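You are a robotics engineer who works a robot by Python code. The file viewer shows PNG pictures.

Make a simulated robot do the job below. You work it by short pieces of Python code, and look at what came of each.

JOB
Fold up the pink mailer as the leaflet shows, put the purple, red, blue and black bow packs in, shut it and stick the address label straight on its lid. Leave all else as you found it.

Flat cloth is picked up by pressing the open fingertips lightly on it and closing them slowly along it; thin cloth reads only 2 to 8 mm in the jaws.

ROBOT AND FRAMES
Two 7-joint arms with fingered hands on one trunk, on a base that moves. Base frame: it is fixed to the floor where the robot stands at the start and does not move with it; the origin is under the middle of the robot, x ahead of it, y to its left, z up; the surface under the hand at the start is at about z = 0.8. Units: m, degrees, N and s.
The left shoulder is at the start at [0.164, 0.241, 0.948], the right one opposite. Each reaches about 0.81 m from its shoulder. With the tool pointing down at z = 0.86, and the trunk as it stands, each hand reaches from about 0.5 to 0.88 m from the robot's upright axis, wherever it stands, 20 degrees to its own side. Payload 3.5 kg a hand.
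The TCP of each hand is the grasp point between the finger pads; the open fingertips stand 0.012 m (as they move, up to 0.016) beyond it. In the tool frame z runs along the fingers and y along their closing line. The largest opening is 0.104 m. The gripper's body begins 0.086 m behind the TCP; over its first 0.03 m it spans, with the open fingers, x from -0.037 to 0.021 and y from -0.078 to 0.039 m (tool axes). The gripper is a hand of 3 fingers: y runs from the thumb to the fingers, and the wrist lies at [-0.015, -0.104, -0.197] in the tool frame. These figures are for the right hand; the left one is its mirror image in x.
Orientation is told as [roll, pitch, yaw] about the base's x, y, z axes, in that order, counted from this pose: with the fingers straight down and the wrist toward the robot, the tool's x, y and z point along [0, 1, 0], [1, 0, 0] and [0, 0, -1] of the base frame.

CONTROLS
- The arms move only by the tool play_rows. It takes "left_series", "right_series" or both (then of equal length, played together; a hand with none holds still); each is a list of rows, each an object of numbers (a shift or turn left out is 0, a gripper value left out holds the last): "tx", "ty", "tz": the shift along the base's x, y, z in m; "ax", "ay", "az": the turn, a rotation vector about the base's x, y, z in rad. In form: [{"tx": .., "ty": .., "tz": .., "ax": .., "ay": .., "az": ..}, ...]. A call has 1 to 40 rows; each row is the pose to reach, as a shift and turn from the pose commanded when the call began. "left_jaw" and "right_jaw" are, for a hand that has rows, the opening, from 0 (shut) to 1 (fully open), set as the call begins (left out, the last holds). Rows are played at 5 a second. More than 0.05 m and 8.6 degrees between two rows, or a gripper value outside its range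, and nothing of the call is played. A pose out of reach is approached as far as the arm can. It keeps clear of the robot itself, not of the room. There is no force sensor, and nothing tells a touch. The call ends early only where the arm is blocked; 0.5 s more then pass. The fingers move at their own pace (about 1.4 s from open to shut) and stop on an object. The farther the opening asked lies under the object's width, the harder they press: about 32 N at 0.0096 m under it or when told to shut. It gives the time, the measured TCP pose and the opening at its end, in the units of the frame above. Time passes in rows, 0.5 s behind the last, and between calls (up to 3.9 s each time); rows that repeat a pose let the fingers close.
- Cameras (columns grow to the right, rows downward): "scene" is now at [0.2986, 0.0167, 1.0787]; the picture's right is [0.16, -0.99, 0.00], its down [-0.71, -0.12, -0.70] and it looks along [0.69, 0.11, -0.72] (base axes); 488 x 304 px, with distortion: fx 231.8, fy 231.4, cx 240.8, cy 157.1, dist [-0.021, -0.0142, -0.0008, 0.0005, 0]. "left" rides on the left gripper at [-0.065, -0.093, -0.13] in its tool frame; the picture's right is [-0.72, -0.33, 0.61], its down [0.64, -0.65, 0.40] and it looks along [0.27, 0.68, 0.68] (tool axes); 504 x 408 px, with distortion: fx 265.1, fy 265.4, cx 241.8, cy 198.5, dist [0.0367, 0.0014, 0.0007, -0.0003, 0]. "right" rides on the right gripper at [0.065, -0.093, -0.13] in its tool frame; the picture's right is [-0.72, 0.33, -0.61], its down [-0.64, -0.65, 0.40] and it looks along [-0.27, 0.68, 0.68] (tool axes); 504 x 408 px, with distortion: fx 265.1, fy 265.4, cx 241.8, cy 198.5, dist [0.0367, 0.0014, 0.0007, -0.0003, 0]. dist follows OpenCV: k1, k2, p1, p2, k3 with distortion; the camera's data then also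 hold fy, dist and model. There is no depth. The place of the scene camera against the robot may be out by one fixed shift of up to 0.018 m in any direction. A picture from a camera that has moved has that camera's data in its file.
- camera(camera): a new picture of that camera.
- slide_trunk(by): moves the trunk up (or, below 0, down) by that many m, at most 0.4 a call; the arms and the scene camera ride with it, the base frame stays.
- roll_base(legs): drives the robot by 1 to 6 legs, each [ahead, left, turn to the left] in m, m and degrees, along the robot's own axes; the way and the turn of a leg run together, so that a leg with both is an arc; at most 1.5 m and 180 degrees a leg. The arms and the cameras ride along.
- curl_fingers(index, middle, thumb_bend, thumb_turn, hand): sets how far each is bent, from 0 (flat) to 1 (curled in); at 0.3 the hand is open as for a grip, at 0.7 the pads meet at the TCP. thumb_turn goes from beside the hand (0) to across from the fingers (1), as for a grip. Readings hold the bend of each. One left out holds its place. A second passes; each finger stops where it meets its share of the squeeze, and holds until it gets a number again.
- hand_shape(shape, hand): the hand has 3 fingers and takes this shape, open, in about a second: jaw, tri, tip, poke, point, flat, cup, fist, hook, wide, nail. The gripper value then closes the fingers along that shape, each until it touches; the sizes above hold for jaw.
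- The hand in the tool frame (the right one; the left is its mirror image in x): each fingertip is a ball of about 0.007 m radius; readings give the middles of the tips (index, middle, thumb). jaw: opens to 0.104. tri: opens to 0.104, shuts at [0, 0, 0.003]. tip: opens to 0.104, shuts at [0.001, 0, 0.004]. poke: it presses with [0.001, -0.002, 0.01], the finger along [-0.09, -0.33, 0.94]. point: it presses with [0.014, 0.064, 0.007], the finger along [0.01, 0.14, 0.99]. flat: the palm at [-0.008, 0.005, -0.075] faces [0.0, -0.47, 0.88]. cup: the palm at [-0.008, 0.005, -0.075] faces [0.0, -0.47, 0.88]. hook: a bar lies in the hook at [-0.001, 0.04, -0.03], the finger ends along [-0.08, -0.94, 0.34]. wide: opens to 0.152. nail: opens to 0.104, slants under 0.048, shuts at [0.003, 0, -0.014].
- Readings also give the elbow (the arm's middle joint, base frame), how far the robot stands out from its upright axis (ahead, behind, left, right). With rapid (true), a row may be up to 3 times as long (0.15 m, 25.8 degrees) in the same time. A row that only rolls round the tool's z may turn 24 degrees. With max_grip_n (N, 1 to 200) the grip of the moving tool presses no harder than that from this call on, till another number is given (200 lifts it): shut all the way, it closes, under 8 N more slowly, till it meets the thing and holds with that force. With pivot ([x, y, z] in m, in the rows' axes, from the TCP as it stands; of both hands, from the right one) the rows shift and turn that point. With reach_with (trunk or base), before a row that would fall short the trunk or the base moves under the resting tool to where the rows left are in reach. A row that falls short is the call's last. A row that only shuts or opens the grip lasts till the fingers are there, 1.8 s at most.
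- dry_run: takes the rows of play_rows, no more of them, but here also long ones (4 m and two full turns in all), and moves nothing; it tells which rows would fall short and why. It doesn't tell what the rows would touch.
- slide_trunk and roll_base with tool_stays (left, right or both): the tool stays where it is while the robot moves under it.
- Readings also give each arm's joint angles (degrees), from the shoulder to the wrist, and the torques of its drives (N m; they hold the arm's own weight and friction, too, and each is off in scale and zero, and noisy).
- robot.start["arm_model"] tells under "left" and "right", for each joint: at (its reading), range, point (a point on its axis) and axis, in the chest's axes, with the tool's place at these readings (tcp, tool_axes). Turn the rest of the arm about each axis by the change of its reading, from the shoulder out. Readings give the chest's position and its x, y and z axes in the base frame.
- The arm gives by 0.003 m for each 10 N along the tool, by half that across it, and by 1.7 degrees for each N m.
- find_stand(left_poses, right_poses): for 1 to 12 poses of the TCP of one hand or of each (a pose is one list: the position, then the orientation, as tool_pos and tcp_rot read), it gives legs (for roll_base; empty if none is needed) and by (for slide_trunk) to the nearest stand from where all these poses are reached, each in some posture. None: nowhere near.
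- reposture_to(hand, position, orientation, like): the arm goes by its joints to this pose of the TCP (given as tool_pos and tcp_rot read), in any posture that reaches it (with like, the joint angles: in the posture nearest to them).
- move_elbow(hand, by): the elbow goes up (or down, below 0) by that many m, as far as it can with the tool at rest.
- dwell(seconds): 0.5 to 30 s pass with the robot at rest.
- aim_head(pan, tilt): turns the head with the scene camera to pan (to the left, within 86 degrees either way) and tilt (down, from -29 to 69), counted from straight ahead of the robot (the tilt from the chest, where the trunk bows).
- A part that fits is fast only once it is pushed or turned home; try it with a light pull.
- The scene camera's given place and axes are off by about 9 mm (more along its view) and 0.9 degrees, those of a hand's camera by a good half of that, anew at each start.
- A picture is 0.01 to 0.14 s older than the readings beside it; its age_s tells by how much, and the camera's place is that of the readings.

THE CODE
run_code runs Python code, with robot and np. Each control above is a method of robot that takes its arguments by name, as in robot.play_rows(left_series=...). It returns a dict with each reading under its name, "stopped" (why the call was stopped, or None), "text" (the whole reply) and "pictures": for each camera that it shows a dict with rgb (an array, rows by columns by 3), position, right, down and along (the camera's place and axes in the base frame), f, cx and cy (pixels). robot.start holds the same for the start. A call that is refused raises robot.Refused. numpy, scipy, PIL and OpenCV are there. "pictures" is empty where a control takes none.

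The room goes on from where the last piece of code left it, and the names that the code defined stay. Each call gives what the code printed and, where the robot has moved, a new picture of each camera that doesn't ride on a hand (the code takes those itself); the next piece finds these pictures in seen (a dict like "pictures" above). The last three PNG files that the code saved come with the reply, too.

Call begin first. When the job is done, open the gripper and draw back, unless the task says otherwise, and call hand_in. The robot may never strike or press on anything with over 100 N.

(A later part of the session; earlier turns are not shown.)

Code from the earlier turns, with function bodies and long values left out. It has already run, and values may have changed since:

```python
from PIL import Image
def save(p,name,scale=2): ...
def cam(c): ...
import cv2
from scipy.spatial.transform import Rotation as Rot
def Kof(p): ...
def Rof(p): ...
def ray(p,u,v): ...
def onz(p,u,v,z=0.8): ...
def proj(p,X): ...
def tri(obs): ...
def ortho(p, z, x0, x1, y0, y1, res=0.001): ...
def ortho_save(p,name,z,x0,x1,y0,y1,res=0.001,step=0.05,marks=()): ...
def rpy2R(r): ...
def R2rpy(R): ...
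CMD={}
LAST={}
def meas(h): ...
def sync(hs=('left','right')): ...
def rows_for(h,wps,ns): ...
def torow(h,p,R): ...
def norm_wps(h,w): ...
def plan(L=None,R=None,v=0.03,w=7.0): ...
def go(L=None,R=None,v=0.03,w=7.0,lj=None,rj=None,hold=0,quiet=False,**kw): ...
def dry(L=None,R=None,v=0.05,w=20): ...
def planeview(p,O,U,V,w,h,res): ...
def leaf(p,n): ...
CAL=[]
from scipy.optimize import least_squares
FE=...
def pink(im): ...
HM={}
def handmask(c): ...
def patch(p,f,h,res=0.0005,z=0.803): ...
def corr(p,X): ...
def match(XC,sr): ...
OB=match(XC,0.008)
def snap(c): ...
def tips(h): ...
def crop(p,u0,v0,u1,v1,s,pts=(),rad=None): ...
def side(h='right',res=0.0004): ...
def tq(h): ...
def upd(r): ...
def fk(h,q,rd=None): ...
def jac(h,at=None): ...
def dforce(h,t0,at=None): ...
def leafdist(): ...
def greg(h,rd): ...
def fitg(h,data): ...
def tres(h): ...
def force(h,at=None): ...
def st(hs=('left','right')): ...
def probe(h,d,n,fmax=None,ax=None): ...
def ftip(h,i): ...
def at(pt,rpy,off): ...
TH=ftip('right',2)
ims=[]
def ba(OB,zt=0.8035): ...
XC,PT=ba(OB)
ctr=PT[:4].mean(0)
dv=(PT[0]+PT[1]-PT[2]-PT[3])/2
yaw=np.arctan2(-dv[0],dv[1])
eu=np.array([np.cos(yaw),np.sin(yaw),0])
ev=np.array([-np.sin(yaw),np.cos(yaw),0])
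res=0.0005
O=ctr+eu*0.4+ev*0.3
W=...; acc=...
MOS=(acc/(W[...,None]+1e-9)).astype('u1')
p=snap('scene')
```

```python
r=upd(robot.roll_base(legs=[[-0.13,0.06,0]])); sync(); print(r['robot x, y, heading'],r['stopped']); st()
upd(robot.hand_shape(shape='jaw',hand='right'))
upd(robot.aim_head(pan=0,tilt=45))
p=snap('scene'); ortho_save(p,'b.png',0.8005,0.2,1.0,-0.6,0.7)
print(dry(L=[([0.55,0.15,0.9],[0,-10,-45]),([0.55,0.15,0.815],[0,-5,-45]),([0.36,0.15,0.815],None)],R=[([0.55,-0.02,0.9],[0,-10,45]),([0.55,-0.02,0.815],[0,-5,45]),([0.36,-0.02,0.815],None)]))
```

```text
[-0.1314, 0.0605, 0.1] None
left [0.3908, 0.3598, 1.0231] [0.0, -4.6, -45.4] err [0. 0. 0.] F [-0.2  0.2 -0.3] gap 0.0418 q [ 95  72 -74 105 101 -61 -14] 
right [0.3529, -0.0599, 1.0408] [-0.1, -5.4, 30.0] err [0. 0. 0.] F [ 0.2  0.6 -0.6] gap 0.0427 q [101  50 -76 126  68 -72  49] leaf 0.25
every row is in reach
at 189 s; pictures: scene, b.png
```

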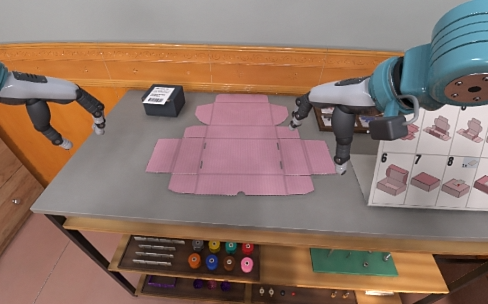

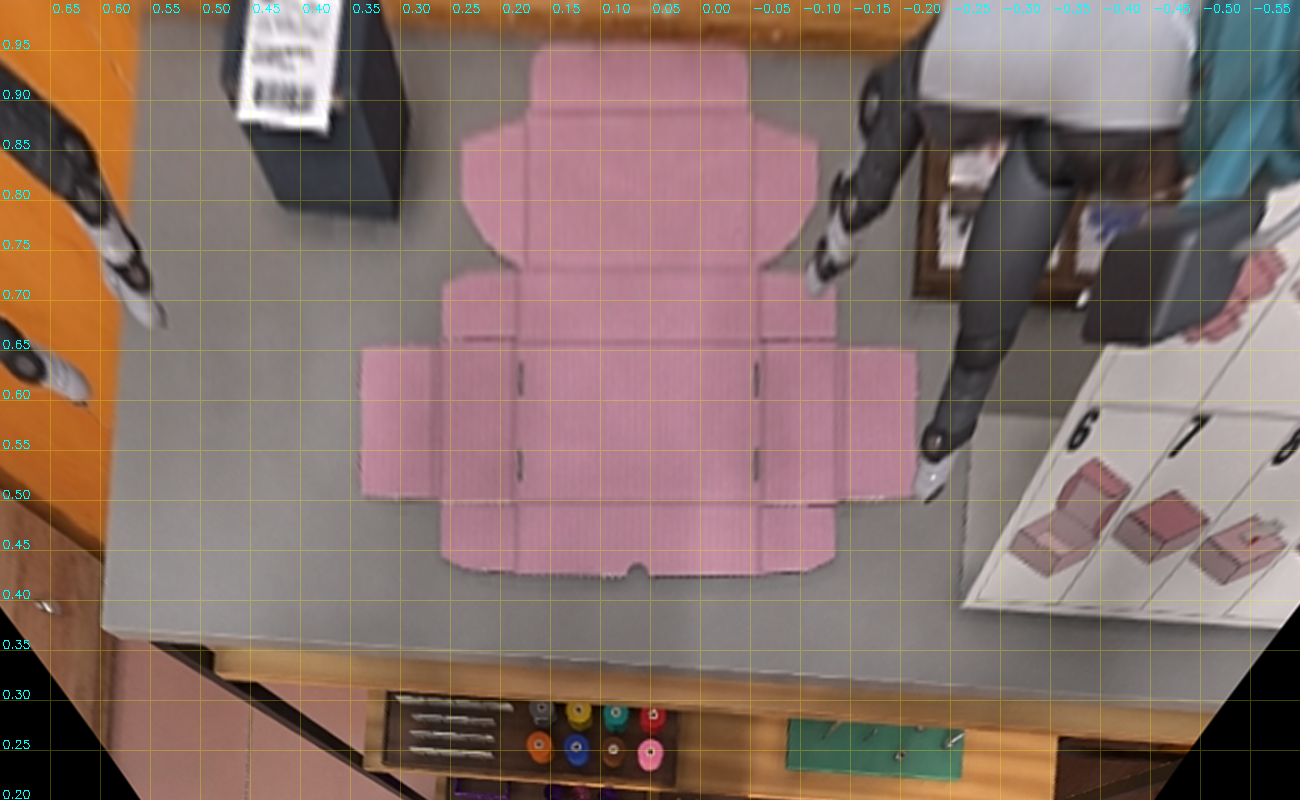

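```python
go(L=[([0.57,0.145,0.9],[0,0,-45]),([0.57,0.145,0.819],None)],R=[([0.57,-0.02,0.9],[0,0,45]),([0.57,-0.02,0.819],None)],lj=0.3,rj=0.3)
probe('left',[0,0,-0.002],7,4); probe('right',[0,0,-0.002],7,4)
def sh(h,d): return (CMD[h][0]+np.array(d),None)
for d in ([-0.06,0.0,0],[-0.06,0.02,0],[-0.07,0.075,0]):
    go(L=sh('left',d),R=sh('right',d),v=0.012)
```

```text
left [0.5696, 0.1459, 0.8173] [0.3, 0.0, -45.1] err [-0.4  0.9 -1.7] F [-0.2  0.2  0.4] gap 0.03 q [ 82   6 -75  27  90 -47 -33] 
right [0.5708, -0.0208, 0.8185] [0.1, 0.0, 45.0] err [ 0.8 -0.8 -0.5] F [ 0.8  1.3 -2. ] gap 0.0321 q [ 82   3 -72  23  89 -48 -36] leaf 0.15
[0.57  0.145 0.817] [ 0.5 -0.1  1.2] F [-0.8  0.7  1.3] idx [0.5824 0.1243 0.814 ] th [0.5537 0.1619 0.8155]
[0.57  0.145 0.815] [0.9 0.2 0.5] F [-1.1  0.9  1.8] idx [0.5828 0.1246 0.8113] th [0.5541 0.1622 0.8128]
[0.57  0.145 0.813] [ 1.  -0.6  1.6] F [-1.2  0.5  3.2] idx [0.5829 0.1238 0.8104] th [0.5542 0.1614 0.8119]
[0.57  0.145 0.811] [ 0.9 -0.7  3.4] F [-1.3  1.   6.1] idx [0.5828 0.1237 0.8101] th [0.5541 0.1613 0.8117]
[ 0.57  -0.02   0.817] [-0.5 -2.2  0.7] F [ 0.7  0.7 -1.6] idx [ 0.5815 -0.0017  0.8137] th [ 0.5542 -0.0382  0.8151]
[ 0.57  -0.02   0.815] [-1.6 -2.1  1.2] F [ 0.2  0.8 -1.6] idx [ 0.5803 -0.0016  0.8121] th [ 0.5532 -0.0382  0.8136]
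[ 0.57  -0.02   0.813] [-0.4 -1.2  2.1] F [1.1 0.9 0.5] idx [ 0.581  -0.0012  0.8108] th [ 0.5544 -0.0373  0.8125]
[ 0.57  -0.02   0.811] [-0.1 -1.   3.9] F [-0.1  1.4  5. ] idx [ 0.5813 -0.001   0.8106] th [ 0.5522 -0.0375  0.8117]
left [0.5122, 0.1444, 0.8149] [0.4, -0.3, -45.0] err [ 2.2 -0.6  3.9] F [1.6 0.4 4.2] gap 0.0315 q [ 82  23 -87  64  78 -42  -4] 
right [0.5106, -0.0198, 0.8146] [-0.3, -0.1, 45.0] err [0.6 0.2 3.6] F [2.8 0.4 5.7] gap 0.0315 q [ 80  22 -84  64  77 -44  -4] leaf 0.16
left [0.4525, 0.1631, 0.8153] [0.4, -0.2, -45.0] err [ 2.5 -1.9  4.3] F [ 2.2 -1.   4.5] gap 0.0318 q [ 81  34 -90  86  68 -42  12] 
right [0.4508, -0.0006, 0.8144] [-0.3, -0.1, 45.0] err [ 0.8 -0.6  3.4] F [2.6 0.2 4.3] gap 0.0287 q [ 80  28 -88  84  63 -45  16] leaf 0.19
left [0.381, 0.2378, 0.8143] [0.5, -0.3, -45.0] err [ 1.  -2.2  3.3] F [1.5 0.3 3.5] gap 0.0302 q [ 79  54 -92 107  63 -40  16] 
right [0.3806, 0.074, 0.8136] [-0.4, -0.2, 44.7] err [ 0.6 -1.   2.6] F [ 2.4 -1.4  4.2] gap 0.0297 q [ 77  23 -88  97  46 -54  38] leaf 0.23
at 205 s; pictures: scene
```

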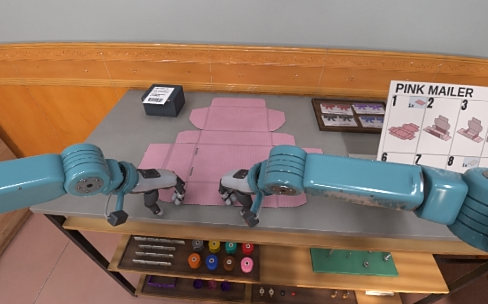

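```python
go(L=sh('left',[0,0,0.06]),R=sh('right',[0,0,0.06]),quiet=True)
go(L=([0.42,0.36,0.98],[0,-5,-45]),R=([0.40,-0.15,1.0],[0,-5,30]),v=0.04,lj=1,rj=1)
p=snap('scene'); ortho_save(p,'b.png',0.8035,0.2,1.0,-0.4,0.7)
```

```text
left [0.4203, 0.3599, 0.9819] [0.2, -5.0, -44.9] err [ 0.3 -0.1  1.9] F [ 0.3 -0.2 -0.2] gap 0.0974 q [ 92  68 -78  98 100 -55 -18] 
right [0.4001, -0.1502, 1.0011] [0.2, -5.1, 30.0] err [ 0.1 -0.2  1.1] F [ 0.5  0.6 -0.8] gap 0.1014 q [ 92  61 -74 116  72 -61  28] leaf 0.15
at 209 s; pictures: scene, b.png
```

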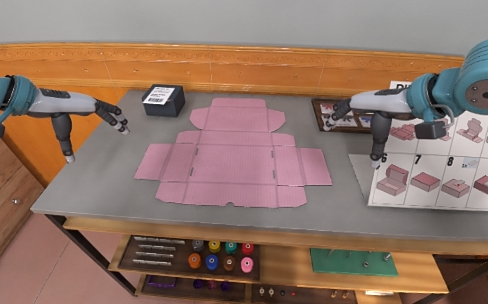

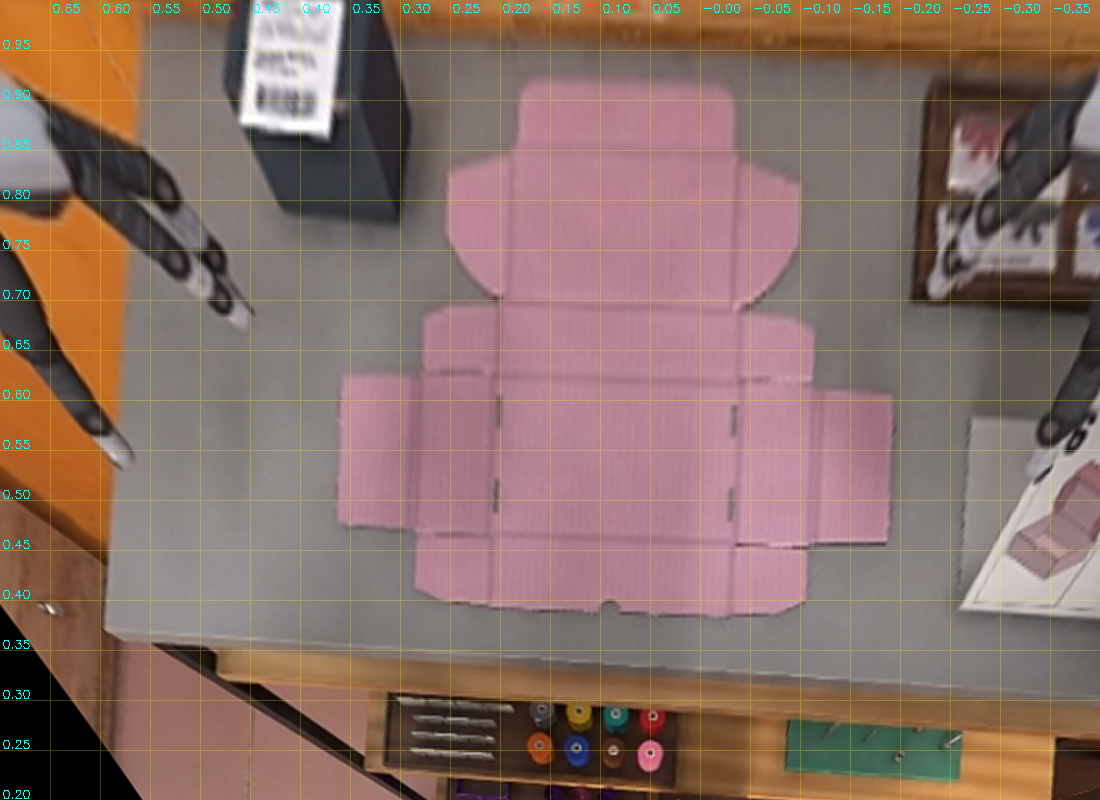

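```python
FT=np.array([0,0.059,0.004])
go(L=[at([0.58,0.17,0.88],[0,-20,-25],FT),at([0.58,0.17,0.817],[0,-20,-25],FT)],R=[at([0.58,0.0,0.88],[0,-20,25],FT),at([0.58,0.0,0.817],[0,-20,25],FT)])
probe('left',[0,0,-0.002],7,3); probe('right',[0,0,-0.002],7,3)
go(L=sh('left',[-0.06,0.02,0]),R=sh('right',[-0.06,0.02,0]),v=0.012)
```

```text
left [0.5278, 0.1897, 0.8305] [0.2, -18.1, -25.0] err [-0.7 -4.3 29.9] F [-10.4   5.1  46.8] gap 0.1031 q [ 72  35 -80  81  34 -32  43] 
right [0.5277, -0.02, 0.8291] [0.2, -18.1, 25.4] err [-0.8  4.  28.5] F [-8.3 -5.1 43.1] gap 0.0996 q [ 72  28 -80  79  31 -35  46] leaf 0.17
[0.5285 0.194  0.7986] [-0.  -2.8 31.5] F [-8.8  5.6 47.5] idx [0.5766 0.1618 0.8445] th [0.4787 0.2162 0.8109]
[ 0.5285 -0.024   0.7986] [ 2.1 -1.1 30.7] F [-6.7 -7.3 42.3] idx [0.5783 0.0049 0.8441] th [ 0.4789 -0.0493  0.8099]
left [0.4757, 0.2061, 0.8285] [0.7, -20.5, -25.5] err [ 7.2 -7.9 29.9] F [11.  -3.3 41.9] gap 0.0957 q [ 64  44 -76  98  22 -36  51] 
right [0.4737, -0.0056, 0.8241] [-1.9, -19.7, 26.5] err [ 5.2 -1.6 25.5] F [ 9.1 -3.9 33.4] gap 0.0908 q [ 64  32 -76  95  16 -45  53] leaf 0.21
at 217 s; pictures: scene
```

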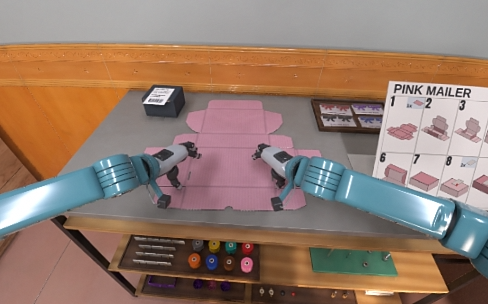

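```python
go(L=sh('left',[0,0,0.08]),R=sh('right',[0,0,0.08]),v=0.02)
_go=go
ZT=0.8005
def ontable(X): return X[...,0]>0.331+0.065*X[...,1]-0.008
def go(L=None,R=None,zmin=0.804,**kw):
    S=plan(L,R,kw.get('v',0.03),kw.get('w',7.0))
    for h in S:
        ft=np.array(LAST[h+'_fingertips'])
        for p,Rm in S[h]:
            X=p+ft@Rm.T
            if np.any(ontable(X)&(X[:,2]<zmin)&(X[:,2]<(CMD[h][0]+ft@CMD[h][1].T)[:,2]-1e-4)):
                raise RuntimeError('tip too low %s %s'%(h,X))
    return _go(L=L,R=R,**kw)
print(LAST['left_fingertips'],LAST['right_fingertips'])
save(snap('left'),'a.png',2);save(snap('right'),'b.png',2)
```

```text
left [0.4789, 0.2061, 0.9089] [0.0, -20.1, -25.1] err [10.4 -7.9 30.3] F [-0.9  0.7  1.1] gap 0.0957 q [ 74  48 -75 106  34 -44  47] 
right [0.4767, -0.0041, 0.901] [-1.9, -19.4, 26.5] err [ 8.2 -0.1 22.4] F [-1.4 -0.7  1. ] gap 0.0966 q [ 72  34 -74 102  26 -54  50] leaf 0.22
[[-0.0061, 0.0543, 0.0045], [0.0106, 0.0573, 0.0045], [-0.0001, -0.0568, 0.0021]] [[0.0064, 0.0588, 0.0033], [-0.0116, 0.0589, 0.0043], [0.0006, -0.0602, 0.0005]]
at 222 s; pictures: scene, a.png, b.png
```

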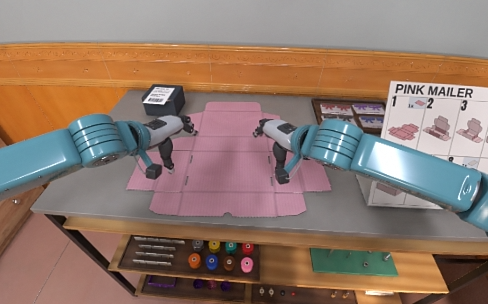

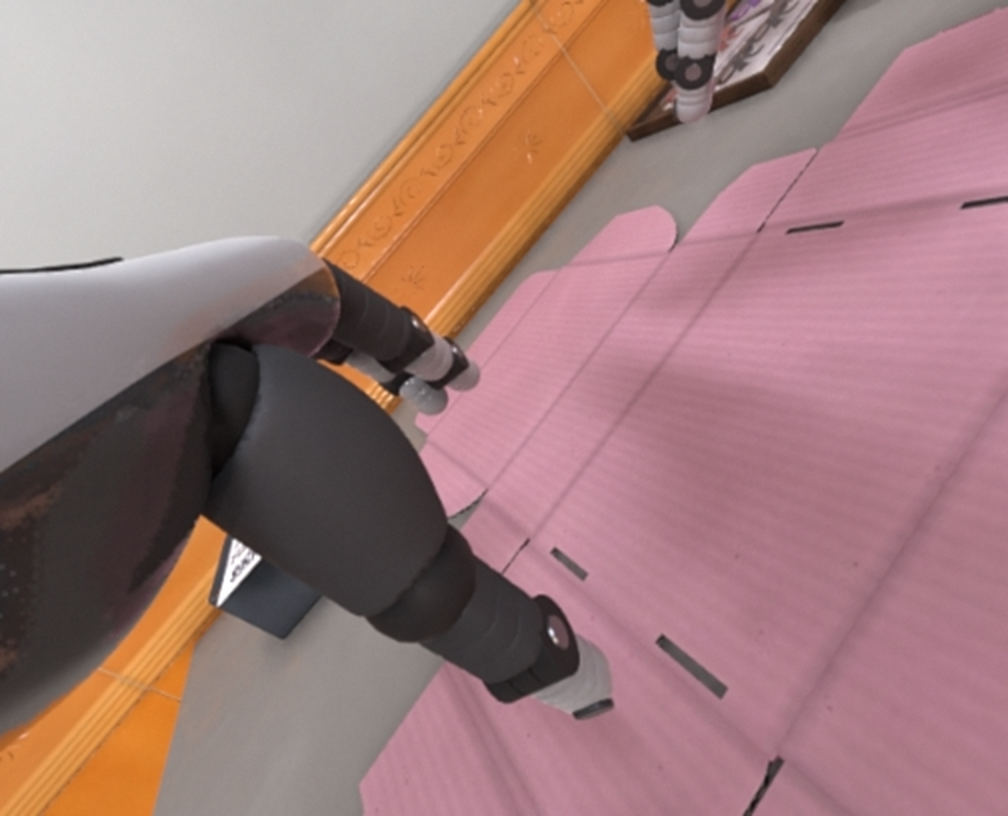

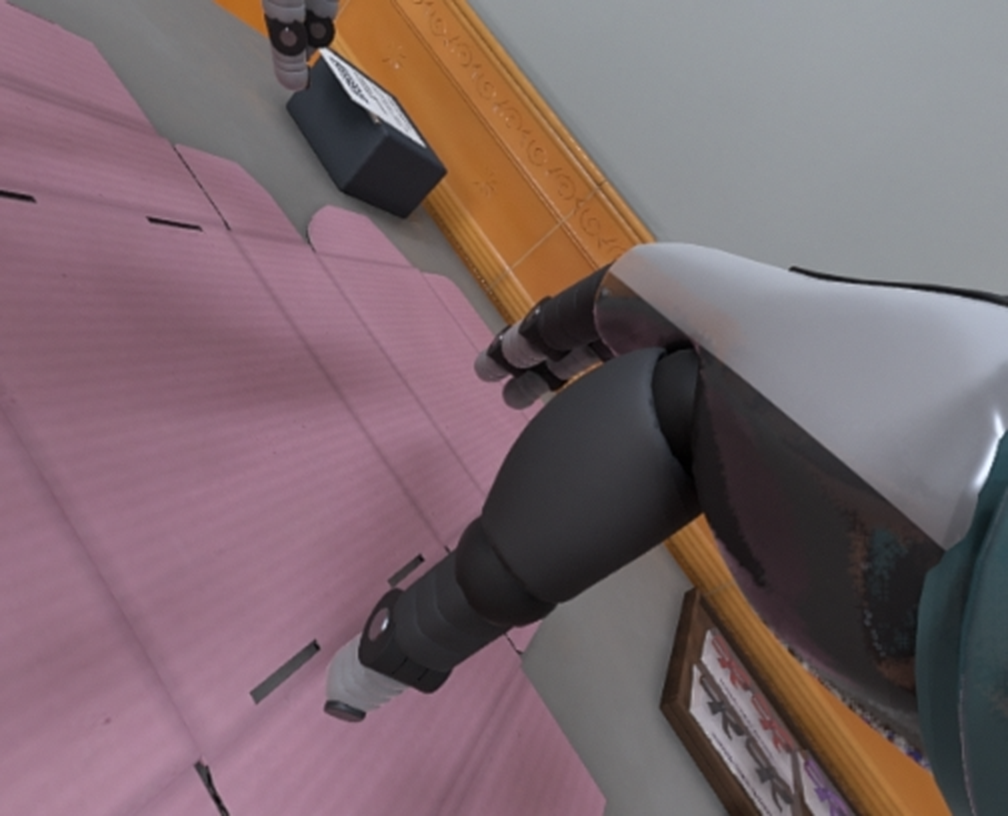

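```python
sync()
go(L=([0.42,0.38,0.98],[0,-5,-45]),R=([0.40,-0.15,1.0],[0,-5,30]),v=0.04,lj=1,rj=1)
ZM=0.802  # mid plane of board
def hinge(T,o,out,ang):
    # T: parent 4x4; child frame: x=outward, y=along hinge, z=inner normal
    out=np.array([out[0],out[1],0.]); z=np.array([0,0,1.]); y=np.cross(z,out); a=np.radians(ang)
    x2=out*np.cos(a)+z*np.sin(a); z2=-out*np.sin(a)+z*np.cos(a)
    M=np.eye(4); M[:3,:3]=np.array([x2,y,z2]).T; M[:2,3]=o; return T@M
def rect(l,w,w2=None): w2=w2 or w; return [(0,-w),(l,-w2),(l,w2),(0,w)]
ANG=['F','B','FL','FR','BL','BR','L','R','L1','R1','L2','R2','lid','T','DL','DR']
def frames(S):
    g=lambda k:S.get(k,0.)
    T=np.eye(4); T[:3,:3]=Rot.from_euler('xyz',[g('roll'),g('pitch'),S['yaw']],degrees=True).as_matrix(); T[:3,3]=[S['x'],S['y'],ZM+g('z')]
    Fr={'base':T}
    Fr['F']=hinge(T,(-0.0795,0),(-1,0),g('F')); Fr['B']=hinge(T,(0.0795,0),(1,0),g('B'))
    Fr['FL']=hinge(Fr['F'],(0,-0.121),(0,-1),g('FL')); Fr['FR']=hinge(Fr['F'],(0,0.121),(0,1),g('FR'))
    Fr['BL']=hinge(Fr['B'],(0,0.121),(0,1),g('BL')); Fr['BR']=hinge(Fr['B'],(0,-0.121),(0,-1),g('BR'))
    for s,k in((1,'L'),(-1,'R')):
        Fr[k]=hinge(T,(0,s*0.1245),(0,s),g(k)); Fr[k+'1']=hinge(Fr[k],(0.0725,0),(1,0),g(k+'1')); Fr[k+'2']=hinge(Fr[k+'1'],(0.007,0),(1,0),g(k+'2'))
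    Fr['lid']=hinge(Fr['B'],(0.0735,0),(1,0),g('lid')); Fr['T']=hinge(Fr['lid'],(0.154,0),(1,0),g('T'))
    Fr['DL']=hinge(Fr['lid'],(0,0.1125),(0,1),g('DL')); Fr['DR']=hinge(Fr['lid'],(0,-0.1125),(0,-1),g('DR'))
    return Fr
ear=[(0,0.002),(0.075,0.003),(0.075,0.055),(0.05,0.067),(0,0.071)]
dust=[(0,0.002),(0.015,0.005),(0.028,0.015),(0.046,0.039),(0.0645,0.07),(0.0645,0.126),(0,0.147)]
mir=lambda P_:[(a,-b) for a,b in P_]
POLY={'base':[(-.0795,-.1245),(.0795,-.1245),(.0795,.1245),(-.0795,.1245)],'F':[(0,-.121),(.0735,-.121),(.0735,-.011),(.064,-.004),(.064,.004),(.0735,.011),(.0735,.121),(0,.121)],'B':rect(.0735,.121),
 'FL':ear,'FR':mir(ear),'BL':mir(ear),'BR':ear,'L':rect(.0725,.081),'R':rect(.0725,.081),'L1':rect(.007,.076),'R1':rect(.007,.076),'L2':rect(.0715,.076,.074),'R2':rect(.0715,.076,.074),
 'lid':rect(.154,.1125),'T':[(0,-.108),(.05,-.108),(.062,-.102),(.0675,-.09),(.0675,.09),(.062,.102),(.05,.108),(0,.108)],'DL':mir(dust),'DR':dust}
def pp(Fr,k,pts):
    pts=np.atleast_2d(np.array(pts,float))
    if pts.shape[1]==2: pts=np.c_[pts,np.zeros(len(pts))]
    return pts@Fr[k][:3,:3].T+Fr[k][:3,3]
def overlay(p,S,s=3,box=None,col=(0,255,0)):
    u0,v0,u1,v1=box or (0,0,p['rgb'].shape[1],p['rgb'].shape[0])
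    im=cv2.resize(p['rgb'][v0:v1,u0:u1],None,fx=s,fy=s,interpolation=cv2.INTER_CUBIC)
    if S is None: return im
    Fr=frames(S); ov=im.copy()
    L=[pp(Fr,k,POLY[k]+POLY[k][:1]) for k in POLY]+[pp(Fr,'base',[(a*.026,b*.1175),(a*.058,b*.1175)]) for a in(1,-1) for b in(1,-1)]
    for X in L:
        for a,b in zip(X[:-1],X[1:]):
            Y=np.linspace(a,b,6); Yc=(Y-p['position'])@Rof(p); ok=(Yc[:,2]>0.02)&((Yc[:,0]**2+Yc[:,1]**2)<2.2*Yc[:,2]**2)
            if ok.sum()<2: continue
            uv=(proj(p,Y[ok])-[u0,v0]+.5)*s-.5
            cv2.polylines(ov,[np.round(uv*16).astype('i4')],False,col,1,cv2.LINE_AA,4)
    return cv2.addWeighted(im,0.45,ov,0.55,0)
def pinkm(im):
    im=im.astype('f4'); s=im.sum(2)+1; return np.clip(((im[...,0]-im[...,1])/s-0.02)/0.05,0,1)*np.clip(((im[...,2]-im[...,1])/s+0.005)/0.015,0,1)
def render(p,S,s=2):
    Fr=frames(S); H,W=p['rgb'].shape[:2]; m=np.zeros((H*s,W*s),np.uint8)
    for k in POLY:
        X=pp(Fr,k,POLY[k]); X=np.concatenate([np.linspace(a,b,3,endpoint=False) for a,b in zip(X,np.roll(X,-1,0))])
        Xc=(X-p['position'])@Rof(p); Xc[:,2]=np.maximum(Xc[:,2],0.02); r=np.hypot(Xc[:,0],Xc[:,1])/Xc[:,2]
        x=Xc[:,:2]/Xc[:,2:]; r2=np.minimum(r*r,2.0)[:,None]; x=x*(1+p['dist'][0]*r2+p['dist'][1]*r2*r2)
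        uv=x*[p['f'],p['fy']]+[p['cx'],p['cy']]
        cv2.fillPoly(m,[np.round(((uv+.5)*s-.5)*16).astype('i4')],255,cv2.LINE_8,4)
    m=cv2.erode(m,np.ones((2,2),np.uint8)) if s>1 else m
    return cv2.resize(m,(W,H),interpolation=cv2.INTER_AREA).astype('f4')/255
def fitS(ps,S,keys,iters=5,step=1.0):
    S=dict(S); Ms=[pinkm(p['rgb']) for p in ps]
    # pixels that may be robot: ignore
    Ws=[]
    for p,M in zip(ps,Ms):
        w=np.ones(M.shape,'f4'); im=p['rgb'].astype(int)
        w[(im[...,2]-im[...,0]>22)|(im.sum(2)<190)]=0
        if p['cam']!='scene': w[(HM[p['cam']]>0)&(M<0.5)]=0
        Ws.append(w)
    cost=lambda S:sum((abs(render(p,S)-M)*w).sum() for p,M,w in zip(ps,Ms,Ws))
    c=cost(S)
    for it in range(iters):
        for k in keys:
            d=(0.008 if k in('x','y','z') else 2. if k in('yaw','roll','pitch') else 8.)*step/2**it
            for sg in(1,-1):
                while True:
                    S2=dict(S); S2[k]=S.get(k,0)+sg*d; c2=cost(S2)
                    if c2<c: S,c=S2,c2
                    else: break
    return {k:round(float(v),4) for k,v in S.items()}
p=snap('scene'); S=fitS([p],dict(x=0.5,y=0.1,yaw=0),['x','y','yaw']); print(S)
Image.fromarray(overlay(p,S,4,(90,70,390,260))).save('a.png')
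```

```text
left [0.4202, 0.3804, 0.98] [0.3, -5.1, -45.1] err [0.2 0.4 0. ] F [ 0.3 -0.1  0.1] gap 0.1006 q [ 89  69 -74  96 102 -56 -23] 
right [0.3997, -0.1513, 1.0014] [0.1, -5.1, 30.1] err [-0.3 -1.3  1.4] F [ 0.6  0.3 -0.5] gap 0.0966 q [ 85  60 -66 116  71 -65  26] leaf 0.15
{'x': 0.5115, 'y': 0.096, 'yaw': 0.0}
at 226 s; pictures: scene, a.png
```

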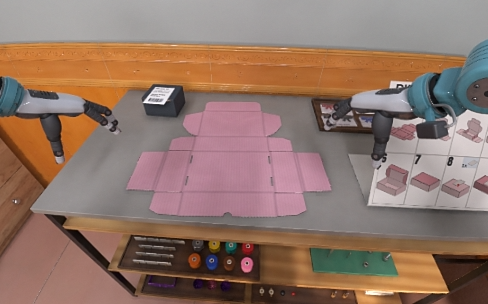

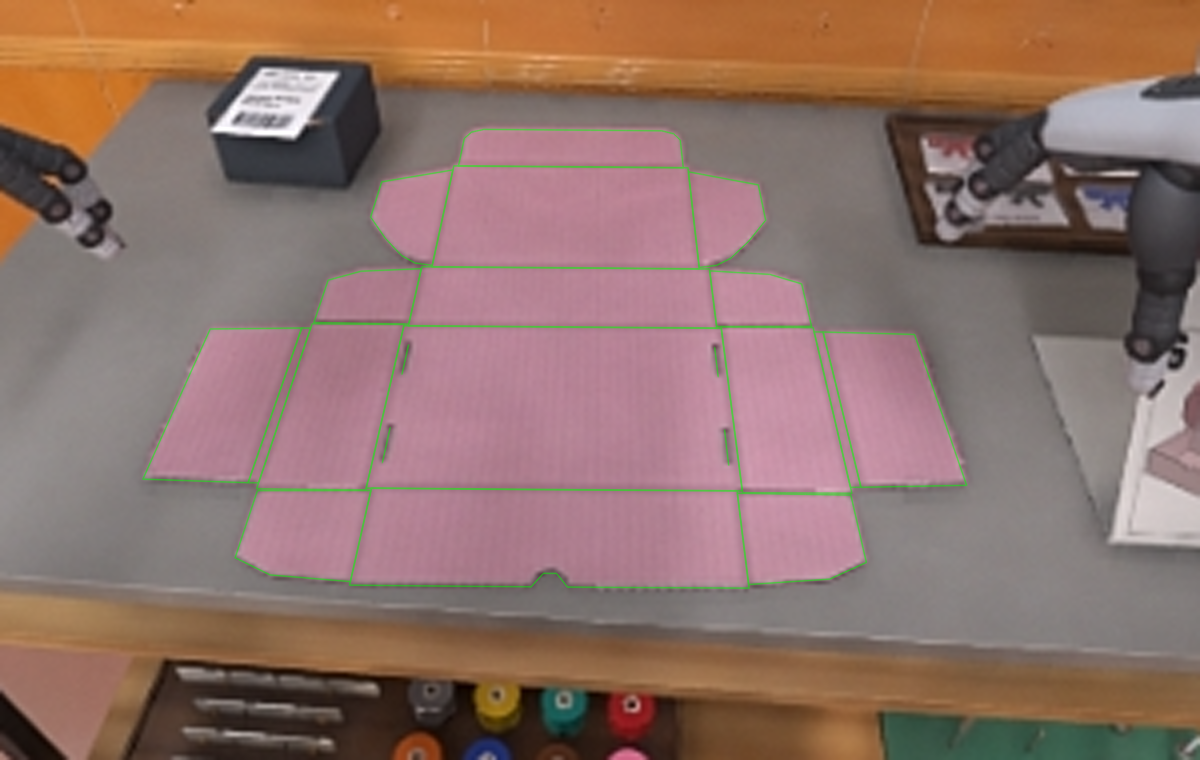

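```python
for h in('left','right'):
    upd(robot.hand_shape(shape='flat',hand=h)); r=upd(robot.curl_fingers(index=0.18,middle=0.12,hand=h)); print(r[h+'_fingertips'])
FL_=ftip('left',1);FR_=ftip('right',1)
go(L=[at([0.55,0.18,0.88],[0,0,-25],FL_),at([0.55,0.18,0.817],[0,0,-25],FL_)],R=[at([0.55,0.01,0.88],[0,0,25],FR_),at([0.55,0.01,0.817],[0,0,25],FR_)])
probe('left',[0,0,-0.002],7,3); probe('right',[0,0,-0.002],7,3)
go(L=sh('left',[-0.05,0.02,0]),R=sh('right',[-0.05,0.02,0]),v=0.012)
p=snap('scene'); S=fitS([p],S,['x','y','yaw']); print(S)
```

```text
[[-0.0079, 0.0743, -0.0031], [0.0103, 0.0891, -0.0055], [-0.0406, 0.0573, -0.0483]]
[[0.0081, 0.0718, -0.0044], [-0.0112, 0.0999, -0.0118], [0.0401, 0.0565, -0.0458]]
left [0.4646, 0.2081, 0.8111] [0.3, 0.0, -25.2] err [-0.3 -0.2 -0.4] F [-0.9  0.7  1.5] gap 0.0421 q [ 78  38 -88  90  51 -48  38] 
right [0.4533, -0.0215, 0.8053] [-0.2, -0.1, 24.8] err [-1.4  0.6  0.1] F [ 0.6  0.2 -0.4] gap 0.0398 q [ 72  29 -80  89  42 -56  42] leaf 0.20
[0.4649 0.2083 0.8095] [-0.6 -0.3  0.5] F [-1.8  0.9  2. ] idx [0.5282 0.1692 0.8131] th [0.4985 0.1475 0.8582]
[0.4649 0.2083 0.8075] [-0.9  1.   1. ] F [-1.7  1.1  2.1] idx [0.5279 0.1705 0.8116] th [0.4982 0.1487 0.8566]
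[0.4649 0.2083 0.8055] [-0.5  0.7  0.9] F [-1.4  0.9  1.7] idx [0.5283 0.1702 0.8095] th [0.4986 0.1484 0.8545]
[0.4649 0.2083 0.8035] [0.7 0.1 0. ] F [-1.2  0.7  2.2] idx [0.5299 0.1695 0.809 ] th [0.4997 0.1479 0.8518]
[0.4649 0.2083 0.8015] [-0.8  0.6  1.5] F [ 0.3 -0.2  3.1] idx [0.5297 0.1692 0.8099] th [0.4979 0.1486 0.8517]
[ 0.4547 -0.0221  0.8032] [-1.7  0.4  2.4] F [-0.1 -0.1  0.4] idx [0.5187 0.0175 0.8121] th [0.4873 0.0385 0.8514]
[ 0.4547 -0.0221  0.8012] [-1.3  1.   1.5] F [-0.1  0.   0.9] idx [0.5191 0.0181 0.8093] th [0.4877 0.0391 0.8486]
[ 0.4547 -0.0221  0.7992] [-1.4 -1.   1.2] F [ 0.9  0.4 -0.8] idx [0.5263 0.0197 0.8131] th [0.4876 0.0371 0.8462]
[ 0.4547 -0.0221  0.7972] [-0.4  0.5  5.1] F [2.6 1.1 3.9] idx [0.5193 0.0173 0.8083] th [0.4882 0.0383 0.8488]
left [0.4124, 0.2301, 0.8027] [0.2, -0.2, -25.3] err [-2.5  1.8  1.2] F [ 0.7 -0.1  0.7] gap 0.0412 q [ 76  47 -88 103  44 -49  45] 
right [0.4027, -0.0029, 0.7991] [-0.1, -0.2, 24.7] err [-2.  -0.8  1.9] F [ 0.7 -0.3  0.8] gap 0.0358 q [ 69  30 -81 100  35 -62  52] leaf 0.22
{'x': 0.505, 'y': 0.098, 'yaw': 0.0}
at 242 s; pictures: scene
```

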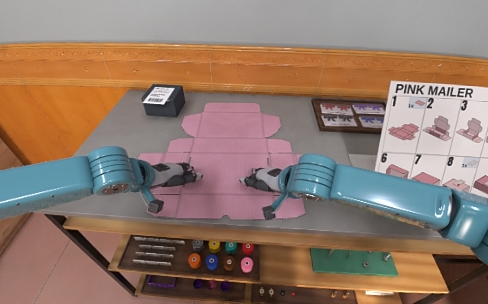

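```python
probe('left',[0,0,-0.002],6,5); probe('right',[0,0,-0.002],6,5)
for k in range(2):
    go(L=sh('left',[-0.025,0.01,0]),R=sh('right',[-0.025,0.01,0]),v=0.008); print(tips('left'),tips('right'))
    p=snap('scene'); S=fitS([p],S,['x','y','yaw']); print(S)
```

```text
[0.4149 0.2283 0.7995] [0.5 0.8 1.8] F [0.1 0.4 3.9] idx [0.4821 0.1873 0.8092] th [0.4489 0.1687 0.8501]
Traceback (most recent call last):
  File "code31", line 2, in <module>
    probe('left',[0,0,-0.002],6,5); probe('right',[0,0,-0.002],6,5)
    ~~~~~^^^^^^^^^^^^^^^^^^^^^^^^^
  File "code19", line 11, in probe
    ok=go(**{h[0].upper():(CMD[h][0]+np.array(d),None)},quiet=True)
  File "code28", line 13, in go
    raise RuntimeError('tip too low %s %s'%(h,X))
RuntimeError: tip too low left [[0.4819 0.187  0.8046]
 [0.4998 0.2    0.8034]
 [0.4494 0.1681 0.8458]]
at 243 s; pictures: scene
```

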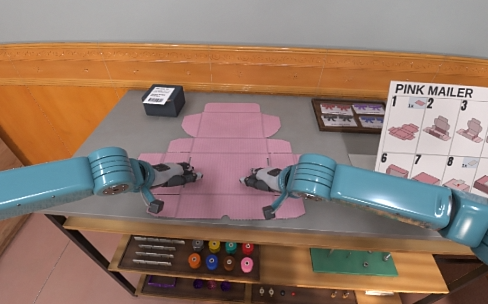

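```python
def probe(h,d,n,fmax=None,pr=True):
    for i in range(n):
        ok=go(**{h[0].upper():(CMD[h][0]+np.array(d),None)},quiet=True,zmin=0.79 if fmax else 0.804)
        F=force(h); u=np.array(d)/np.linalg.norm(d); done=(not ok) or bool(fmax and -F@u>fmax)
        if pr or done or i==n-1: print(h[0],np.round(CMD[h][0],4),np.round((meas(h)[0]-CMD[h][0])*1000,1),'F',np.round(F,1),'idx',np.round(tips(h)[0],4),'th',np.round(tips(h)[2],4))
        if done: return True
    return False
probe('left',[0,0,-0.002],4,5); probe('right',[0,0,-0.002],6,5)
for k in range(2):
    go(L=sh('left',[-0.025,0.01,0]),R=sh('right',[-0.025,0.01,0]),v=0.008)
    p=snap('scene'); S=fitS([p],S,['x','y','yaw']); print(S)
```

```text
l [0.4149 0.2283 0.7975] [-1.2 -1.1  3.6] F [ 1.2 -0.6  4.6] idx [0.4792 0.1871 0.8088] th [0.447  0.1669 0.8501]
l [0.4149 0.2283 0.7955] [ 1.8 -0.2  7.4] F [ 3.7 -1.7  8.7] idx [0.4787 0.1898 0.8085] th [0.4496 0.1682 0.8527]
r [ 0.4047 -0.0021  0.7952] [-2.1 -1.5  2.6] F [-0.3 -0.3  1.1] idx [0.4672 0.0516 0.8102] th [0.4369 0.0565 0.8437]
r [ 0.4047 -0.0021  0.7932] [-1.6 -0.9  0.9] F [-0.   0.   1.7] idx [0.4673 0.055  0.8066] th [0.4372 0.0571 0.8402]
r [ 0.4047 -0.0021  0.7912] [-2.3 -2.3  3.3] F [-0.2 -0.8  2.8] idx [0.4669 0.0539 0.8087] th [0.4367 0.0554 0.8408]
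r [ 0.4047 -0.0021  0.7892] [-2.3 -0.2  2.5] F [ 0.2 -0.3  4.1] idx [0.4671 0.0571 0.8076] th [0.4362 0.0574 0.8384]
r [ 0.4047 -0.0021  0.7872] [-0.8 -0.5  5.7] F [-0.5 -0.6  5.9] idx [0.4687 0.0565 0.8094] th [0.4377 0.0568 0.8401]
left [0.391, 0.2384, 0.8013] [0.4, -1.4, -25.2] err [1.1 0.1 5.8] F [ 5.1 -0.6  7.6] gap 0.0398 q [ 73  51 -88 109  39 -49  48] 
right [0.3786, 0.0088, 0.7896] [0.2, -1.0, 24.5] err [-1.1  0.9  2.4] F [ 2.3 -0.3  4.9] gap 0.0303 q [ 66  30 -82 105  30 -64  56] leaf 0.23
{'x': 0.497, 'y': 0.104, 'yaw': -1.0}
left [0.367, 0.2488, 0.8002] [0.4, -1.3, -25.5] err [2.1 0.5 4.7] F [3.1 0.6 7.1] gap 0.0398 q [ 71  55 -88 115  37 -49  50] 
right [0.355, 0.0187, 0.7888] [0.2, -0.8, 24.7] err [0.3 0.8 1.6] F [2.1 0.9 3.3] gap 0.0296 q [ 65  30 -83 109  27 -67  59] leaf 0.24
{'x': 0.485, 'y': 0.113, 'yaw': -2.5}
at 251 s; pictures: scene
```

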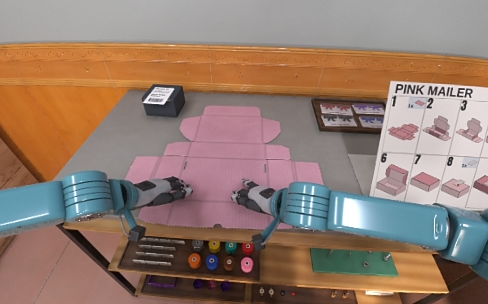

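```python
go(L=sh('left',[0,0,0.07]),R=sh('right',[0,0,0.08]),quiet=True)
go(L=([0.42,0.38,0.95],[0,-5,-20]),R=([0.40,-0.13,0.97],[0,-5,20]),v=0.04)
for h in('left','right'): r=upd(robot.hand_shape(shape='poke',hand=h)); print(r[h+'_fingertips'])
p=snap('scene'); S=fitS([p],S,['x','y','yaw']); print(S)
Image.fromarray(overlay(p,S,4,(90,70,390,260))).save('a.png')
def B(u,v,z=0.):
    c,s=np.cos(np.radians(S['yaw'])),np.sin(np.radians(S['yaw'])); return np.array([S['x']+c*u-s*v,S['y']+s*u+c*v,ZM+z])
IL,IR=ftip('left',0),ftip('right',0)
go(L=[at(B(0.098,0.222,0.06),[0,0,-15],IL),at(B(0.098,0.222,0.014),[0,0,-15],IL)],R=[at(B(0.098,-0.222,0.06),[0,0,15],IR),at(B(0.098,-0.222,0.014),[0,0,15],IR)])
probe('left',[0,0,-0.0015],7,2); probe('right',[0,0,-0.0015],7,1.5)
```

```text
left [0.4198, 0.3808, 0.9501] [0.1, -5.1, -20.2] err [-0.2  0.8  0.1] F [ 0.2  0.2 -0.6] gap 0.0398 q [ 88  72 -80 109  72 -50  22] 
right [0.3988, -0.1305, 0.9714] [0.3, -5.2, 20.1] err [-1.2 -0.5  1.4] F [ 0.4  0.5 -1.2] gap 0.0291 q [ 81  56 -68 120  56 -69  44] leaf 0.16
[[-0.0022, 0.0027, 0.0044], [0.0078, -0.0038, -0.042], [-0.0144, 0.0031, -0.0379]]
[[0.002, -0.0009, 0.0033], [-0.009, -0.0027, -0.0443], [0.0152, 0.0037, -0.036]]
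{'x': 0.482, 'y': 0.1105, 'yaw': -2.375}
left [0.5884, 0.3317, 0.8206] [-0.1, 0.1, -15.0] err [-0.5  1.1  1. ] F [-1.3 -0.3  1.7] gap 0.0001 q [ 82  27 -80  42  78 -42  -1] 
right [0.57, -0.1163, 0.8203] [0.0, -0.4, 15.0] err [-2.1  0.8  1. ] F [-0.7 -0.   0.5] gap 0.0 q [ 77  23 -73  55  56 -49  20] leaf 0.11
l [0.5889 0.3306 0.8181] [-0.5 -0.3 -0.6] F [-0.9  0.4  1.3] idx [0.5882 0.3288 0.8143] th [0.5836 0.3251 0.8585]
l [0.5889 0.3306 0.8166] [-0.3 -0.6  0.8] F [-1.2  0.4  1.4] idx [0.5884 0.3285 0.8142] th [0.5838 0.3248 0.8584]
l [0.5889 0.3306 0.8151] [-0.9  1.1  0.4] F [-1.1  0.5  1.2] idx [0.5878 0.3302 0.8123] th [0.5832 0.3265 0.8565]
l [0.5889 0.3306 0.8136] [-2.2  1.5  0.5] F [-0.8  0.4  0.9] idx [0.5865 0.3306 0.8109] th [0.5819 0.3269 0.8551]
l [0.5889 0.3306 0.8121] [-1.6  1.3  1.3] F [-1.   0.6  1.5] idx [0.5871 0.3304 0.8102] th [0.5825 0.3267 0.8544]
l [0.5889 0.3306 0.8106] [-0.9  1.5  0.1] F [0.1 0.1 0.3] idx [0.5878 0.3306 0.8075] th [0.5832 0.3269 0.8517]
l [0.5889 0.3306 0.8091] [-0.5  1.7  1.3] F [-0.8  0.5  3.1] idx [0.5882 0.3308 0.8072] th [0.5836 0.3271 0.8514]
r [ 0.5721 -0.1171  0.8178] [-2.2 -1.2  1. ] F [-0.4 -0.2  0.7] idx [ 0.5705 -0.1158  0.8159] th [ 0.5653 -0.1133  0.8597]
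r [ 0.5721 -0.1171  0.8163] [-1.3 -0.7  1.8] F [ 1.1  0.3 -1. ] idx [ 0.5714 -0.1153  0.8152] th [ 0.5662 -0.1128  0.859 ]
r [ 0.5721 -0.1171  0.8148] [-0.6 -1.4  1.3] F [ 0.5 -0.  -0.1] idx [ 0.5721 -0.116   0.8132] th [ 0.5669 -0.1135  0.857 ]
r [ 0.5721 -0.1171  0.8133] [-1.8  0.2  0.8] F [ 0.4  0.4 -0.4] idx [ 0.5709 -0.1144  0.8112] th [ 0.5657 -0.1119  0.855 ]
r [ 0.5721 -0.1171  0.8118] [-1.4 -0.8  3.1] F [ 1.   0.5 -1.1] idx [ 0.5713 -0.1154  0.812 ] th [ 0.5661 -0.1129  0.8558]
r [ 0.5721 -0.1171  0.8103] [-0.5  0.4  1.5] F [-0.1 -0.1  0.2] idx [ 0.5722 -0.1142  0.8089] th [ 0.567  -0.1117  0.8527]
r [ 0.5721 -0.1171  0.8088] [-2.1 -1.1  3.4] F [ 0.9 -0.2  2.6] idx [ 0.5706 -0.1157  0.8093] th [ 0.5654 -0.1132  0.8531]
at 266 s; pictures: scene, a.png
```

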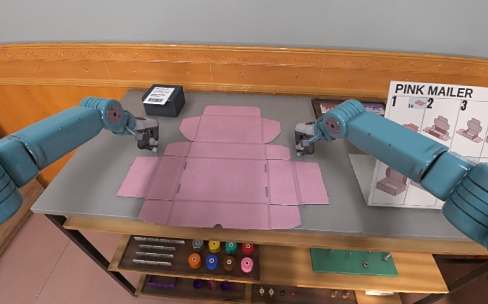

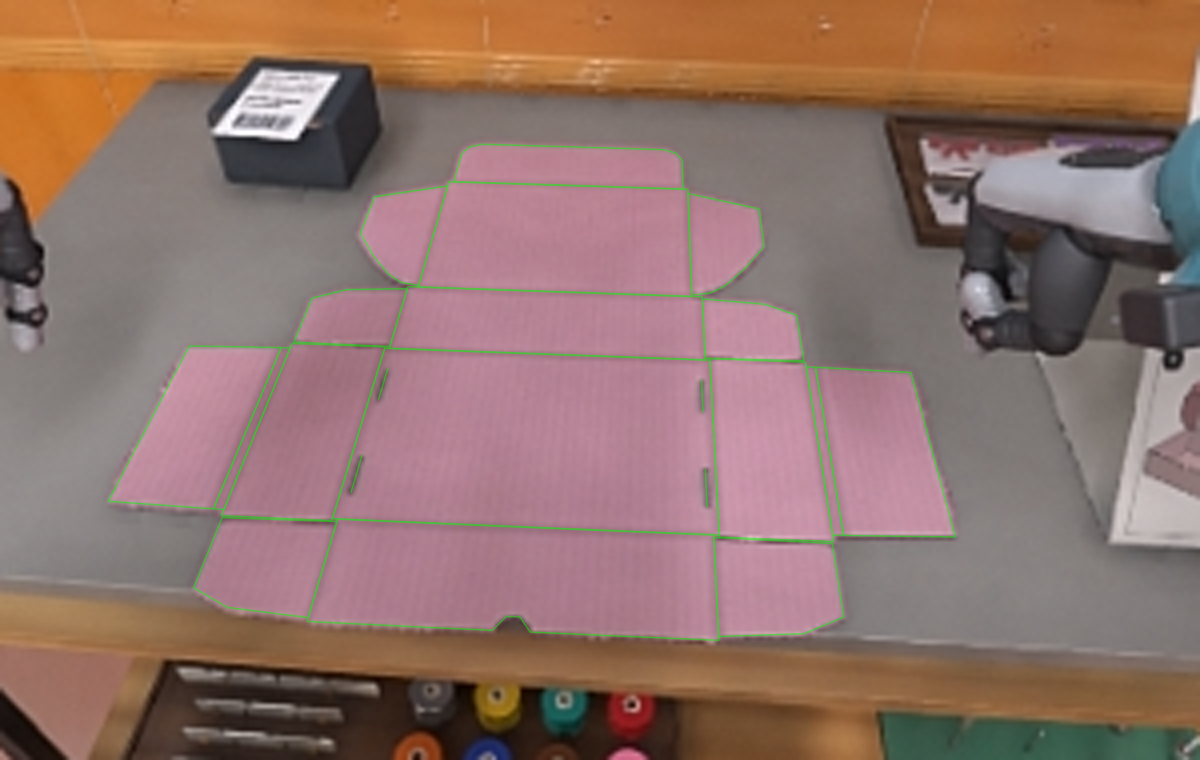

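```python
go(L=sh('left',[-0.015,0,0.0007]),R=sh('right',[-0.015,0.016,0.0007]),v=0.008,zmin=0.8)
for k in range(3):
    go(L=sh('left',[-0.032,0.014,0]),R=sh('right',[-0.032,0.014,0]),v=0.01,zmin=0.8)
    S['x']-=0.03;S['y']+=0.012
    p=snap('scene'); S=fitS([p],S,['x','y','yaw']); print(S)
Image.fromarray(overlay(p,S,4,(70,90,370,290))).save('a.png')
```

```text
left [0.5738, 0.3328, 0.8107] [-0.1, -0.1, -14.9] err [-0.1  2.2  0.9] F [1.7 0.2 2.8] gap 0.0001 q [ 81  31 -84  50  77 -40   6] 
right [0.5565, -0.1039, 0.811] [-0.1, -0.4, 14.9] err [-0.6 -2.8  1.5] F [ 2.2 -0.   1.5] gap 0.0 q [ 75  24 -73  60  52 -50  25] leaf 0.12
left [0.5397, 0.3454, 0.811] [0.0, 0.0, -15.1] err [-2.2  0.8  1.2] F [1.1 0.1 0.3] gap 0.0001 q [ 80  40 -85  64  71 -41  15] 
right [0.5242, -0.0892, 0.8114] [-0.1, -0.4, 14.9] err [-0.9 -2.1  1.9] F [2.6 0.  1.6] gap 0.0 q [ 74  28 -75  73  47 -53  35] leaf 0.15
{'x': 0.455, 'y': 0.1185, 'yaw': -2.125}
left [0.509, 0.3585, 0.8113] [0.0, -0.1, -15.1] err [-0.9 -0.1  1.5] F [ 1.4 -0.1  2.5] gap 0.0001 q [ 78  48 -85  76  66 -41  21] 
right [0.492, -0.0756, 0.8107] [0.0, -0.4, 14.9] err [-1.1 -2.5  1.2] F [ 1.9 -0.6  2.7] gap 0.0 q [ 71  31 -75  83  42 -57  42] leaf 0.17
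{'x': 0.4235, 'y': 0.1315, 'yaw': -2.125}
left [0.4762, 0.3737, 0.8113] [0.0, -0.1, -15.1] err [-1.7  1.1  1.5] F [ 1.7 -0.5  2.7] gap 0.0001 q [ 77  55 -84  85  63 -41  24] 
right [0.4596, -0.0611, 0.8114] [0.0, -0.4, 14.8] err [-1.5 -2.   1.9] F [2.3 0.1 3.3] gap 0.0 q [ 69  32 -75  92  37 -62  49] leaf 0.19
{'x': 0.3945, 'y': 0.147, 'yaw': -2.625}
at 271 s; pictures: scene, a.png
```

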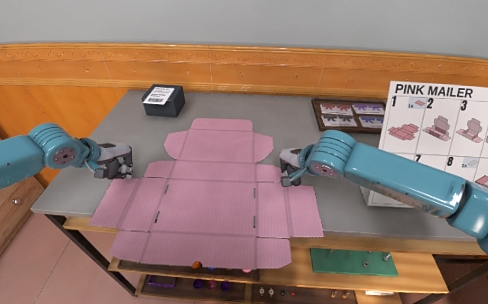

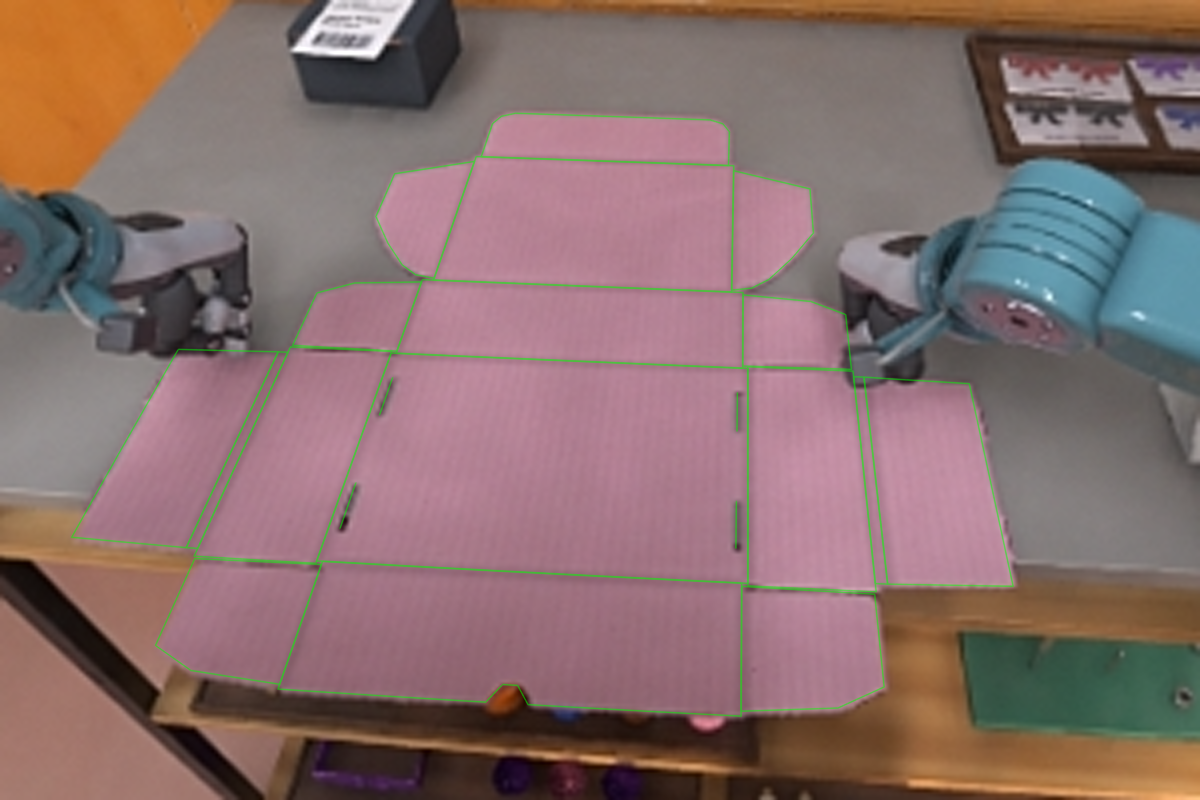

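```python
go(L=sh('left',[0.005,0,0.1]),R=sh('right',[0.005,0,0.1]),quiet=True)
go(L=([0.45,0.36,0.98],[0,-5,-40]),R=([0.40,-0.13,0.98],[0,-5,20]),v=0.04,quiet=True)
r=upd(robot.roll_base(legs=[[-0.07,0.085,0]])); sync(); print(r['robot x, y, heading'],r['stopped'])
upd(robot.aim_head(pan=0,tilt=45))
upd(robot.hand_shape(shape='jaw',hand='left')); upd(robot.hand_shape(shape='flat',hand='right')); print(LAST['right_fingertips'])
p=snap('scene'); S=fitS([p],S,['x','y','yaw']); print(S)
Image.fromarray(overlay(p,S,4,(90,70,390,270))).save('a.png')
MR=ftip('right',1)
print(dry(L=[(B(0.04,0.04,0.1),[0,0,-70]),(B(0.04,0.04,0.015),[0,0,-70])]))
pathR=[at(B(-0.2,-0.04,0.08),[0,-30,15],MR),at(B(-0.19,-0.04,-0.02),[0,-45,15],MR),at(B(-0.135,-0.04,-0.02),[0,-45,15],MR)]
print(dry(R=pathR))
```

```text
[-0.1984, 0.1461, -0.2] None
[[0.0098, 0.0906, -0.0174], [-0.0108, 0.0998, -0.0119], [0.0437, 0.0541, -0.0446]]
{'x': 0.3935, 'y': 0.147, 'yaw': -2.625}
every row is in reach
right hand would fall short: row 3, 4, 5, 6, 7, 8, 9 (row 3: joint 4 at its end (1 is at the shoulder); short by 0.006 m and 1.0 degrees; another posture of the arm reaches the last pose; with reach_with the robot looks for a place from which the rows are in reach)
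at 280 s; pictures: scene, a.png
```

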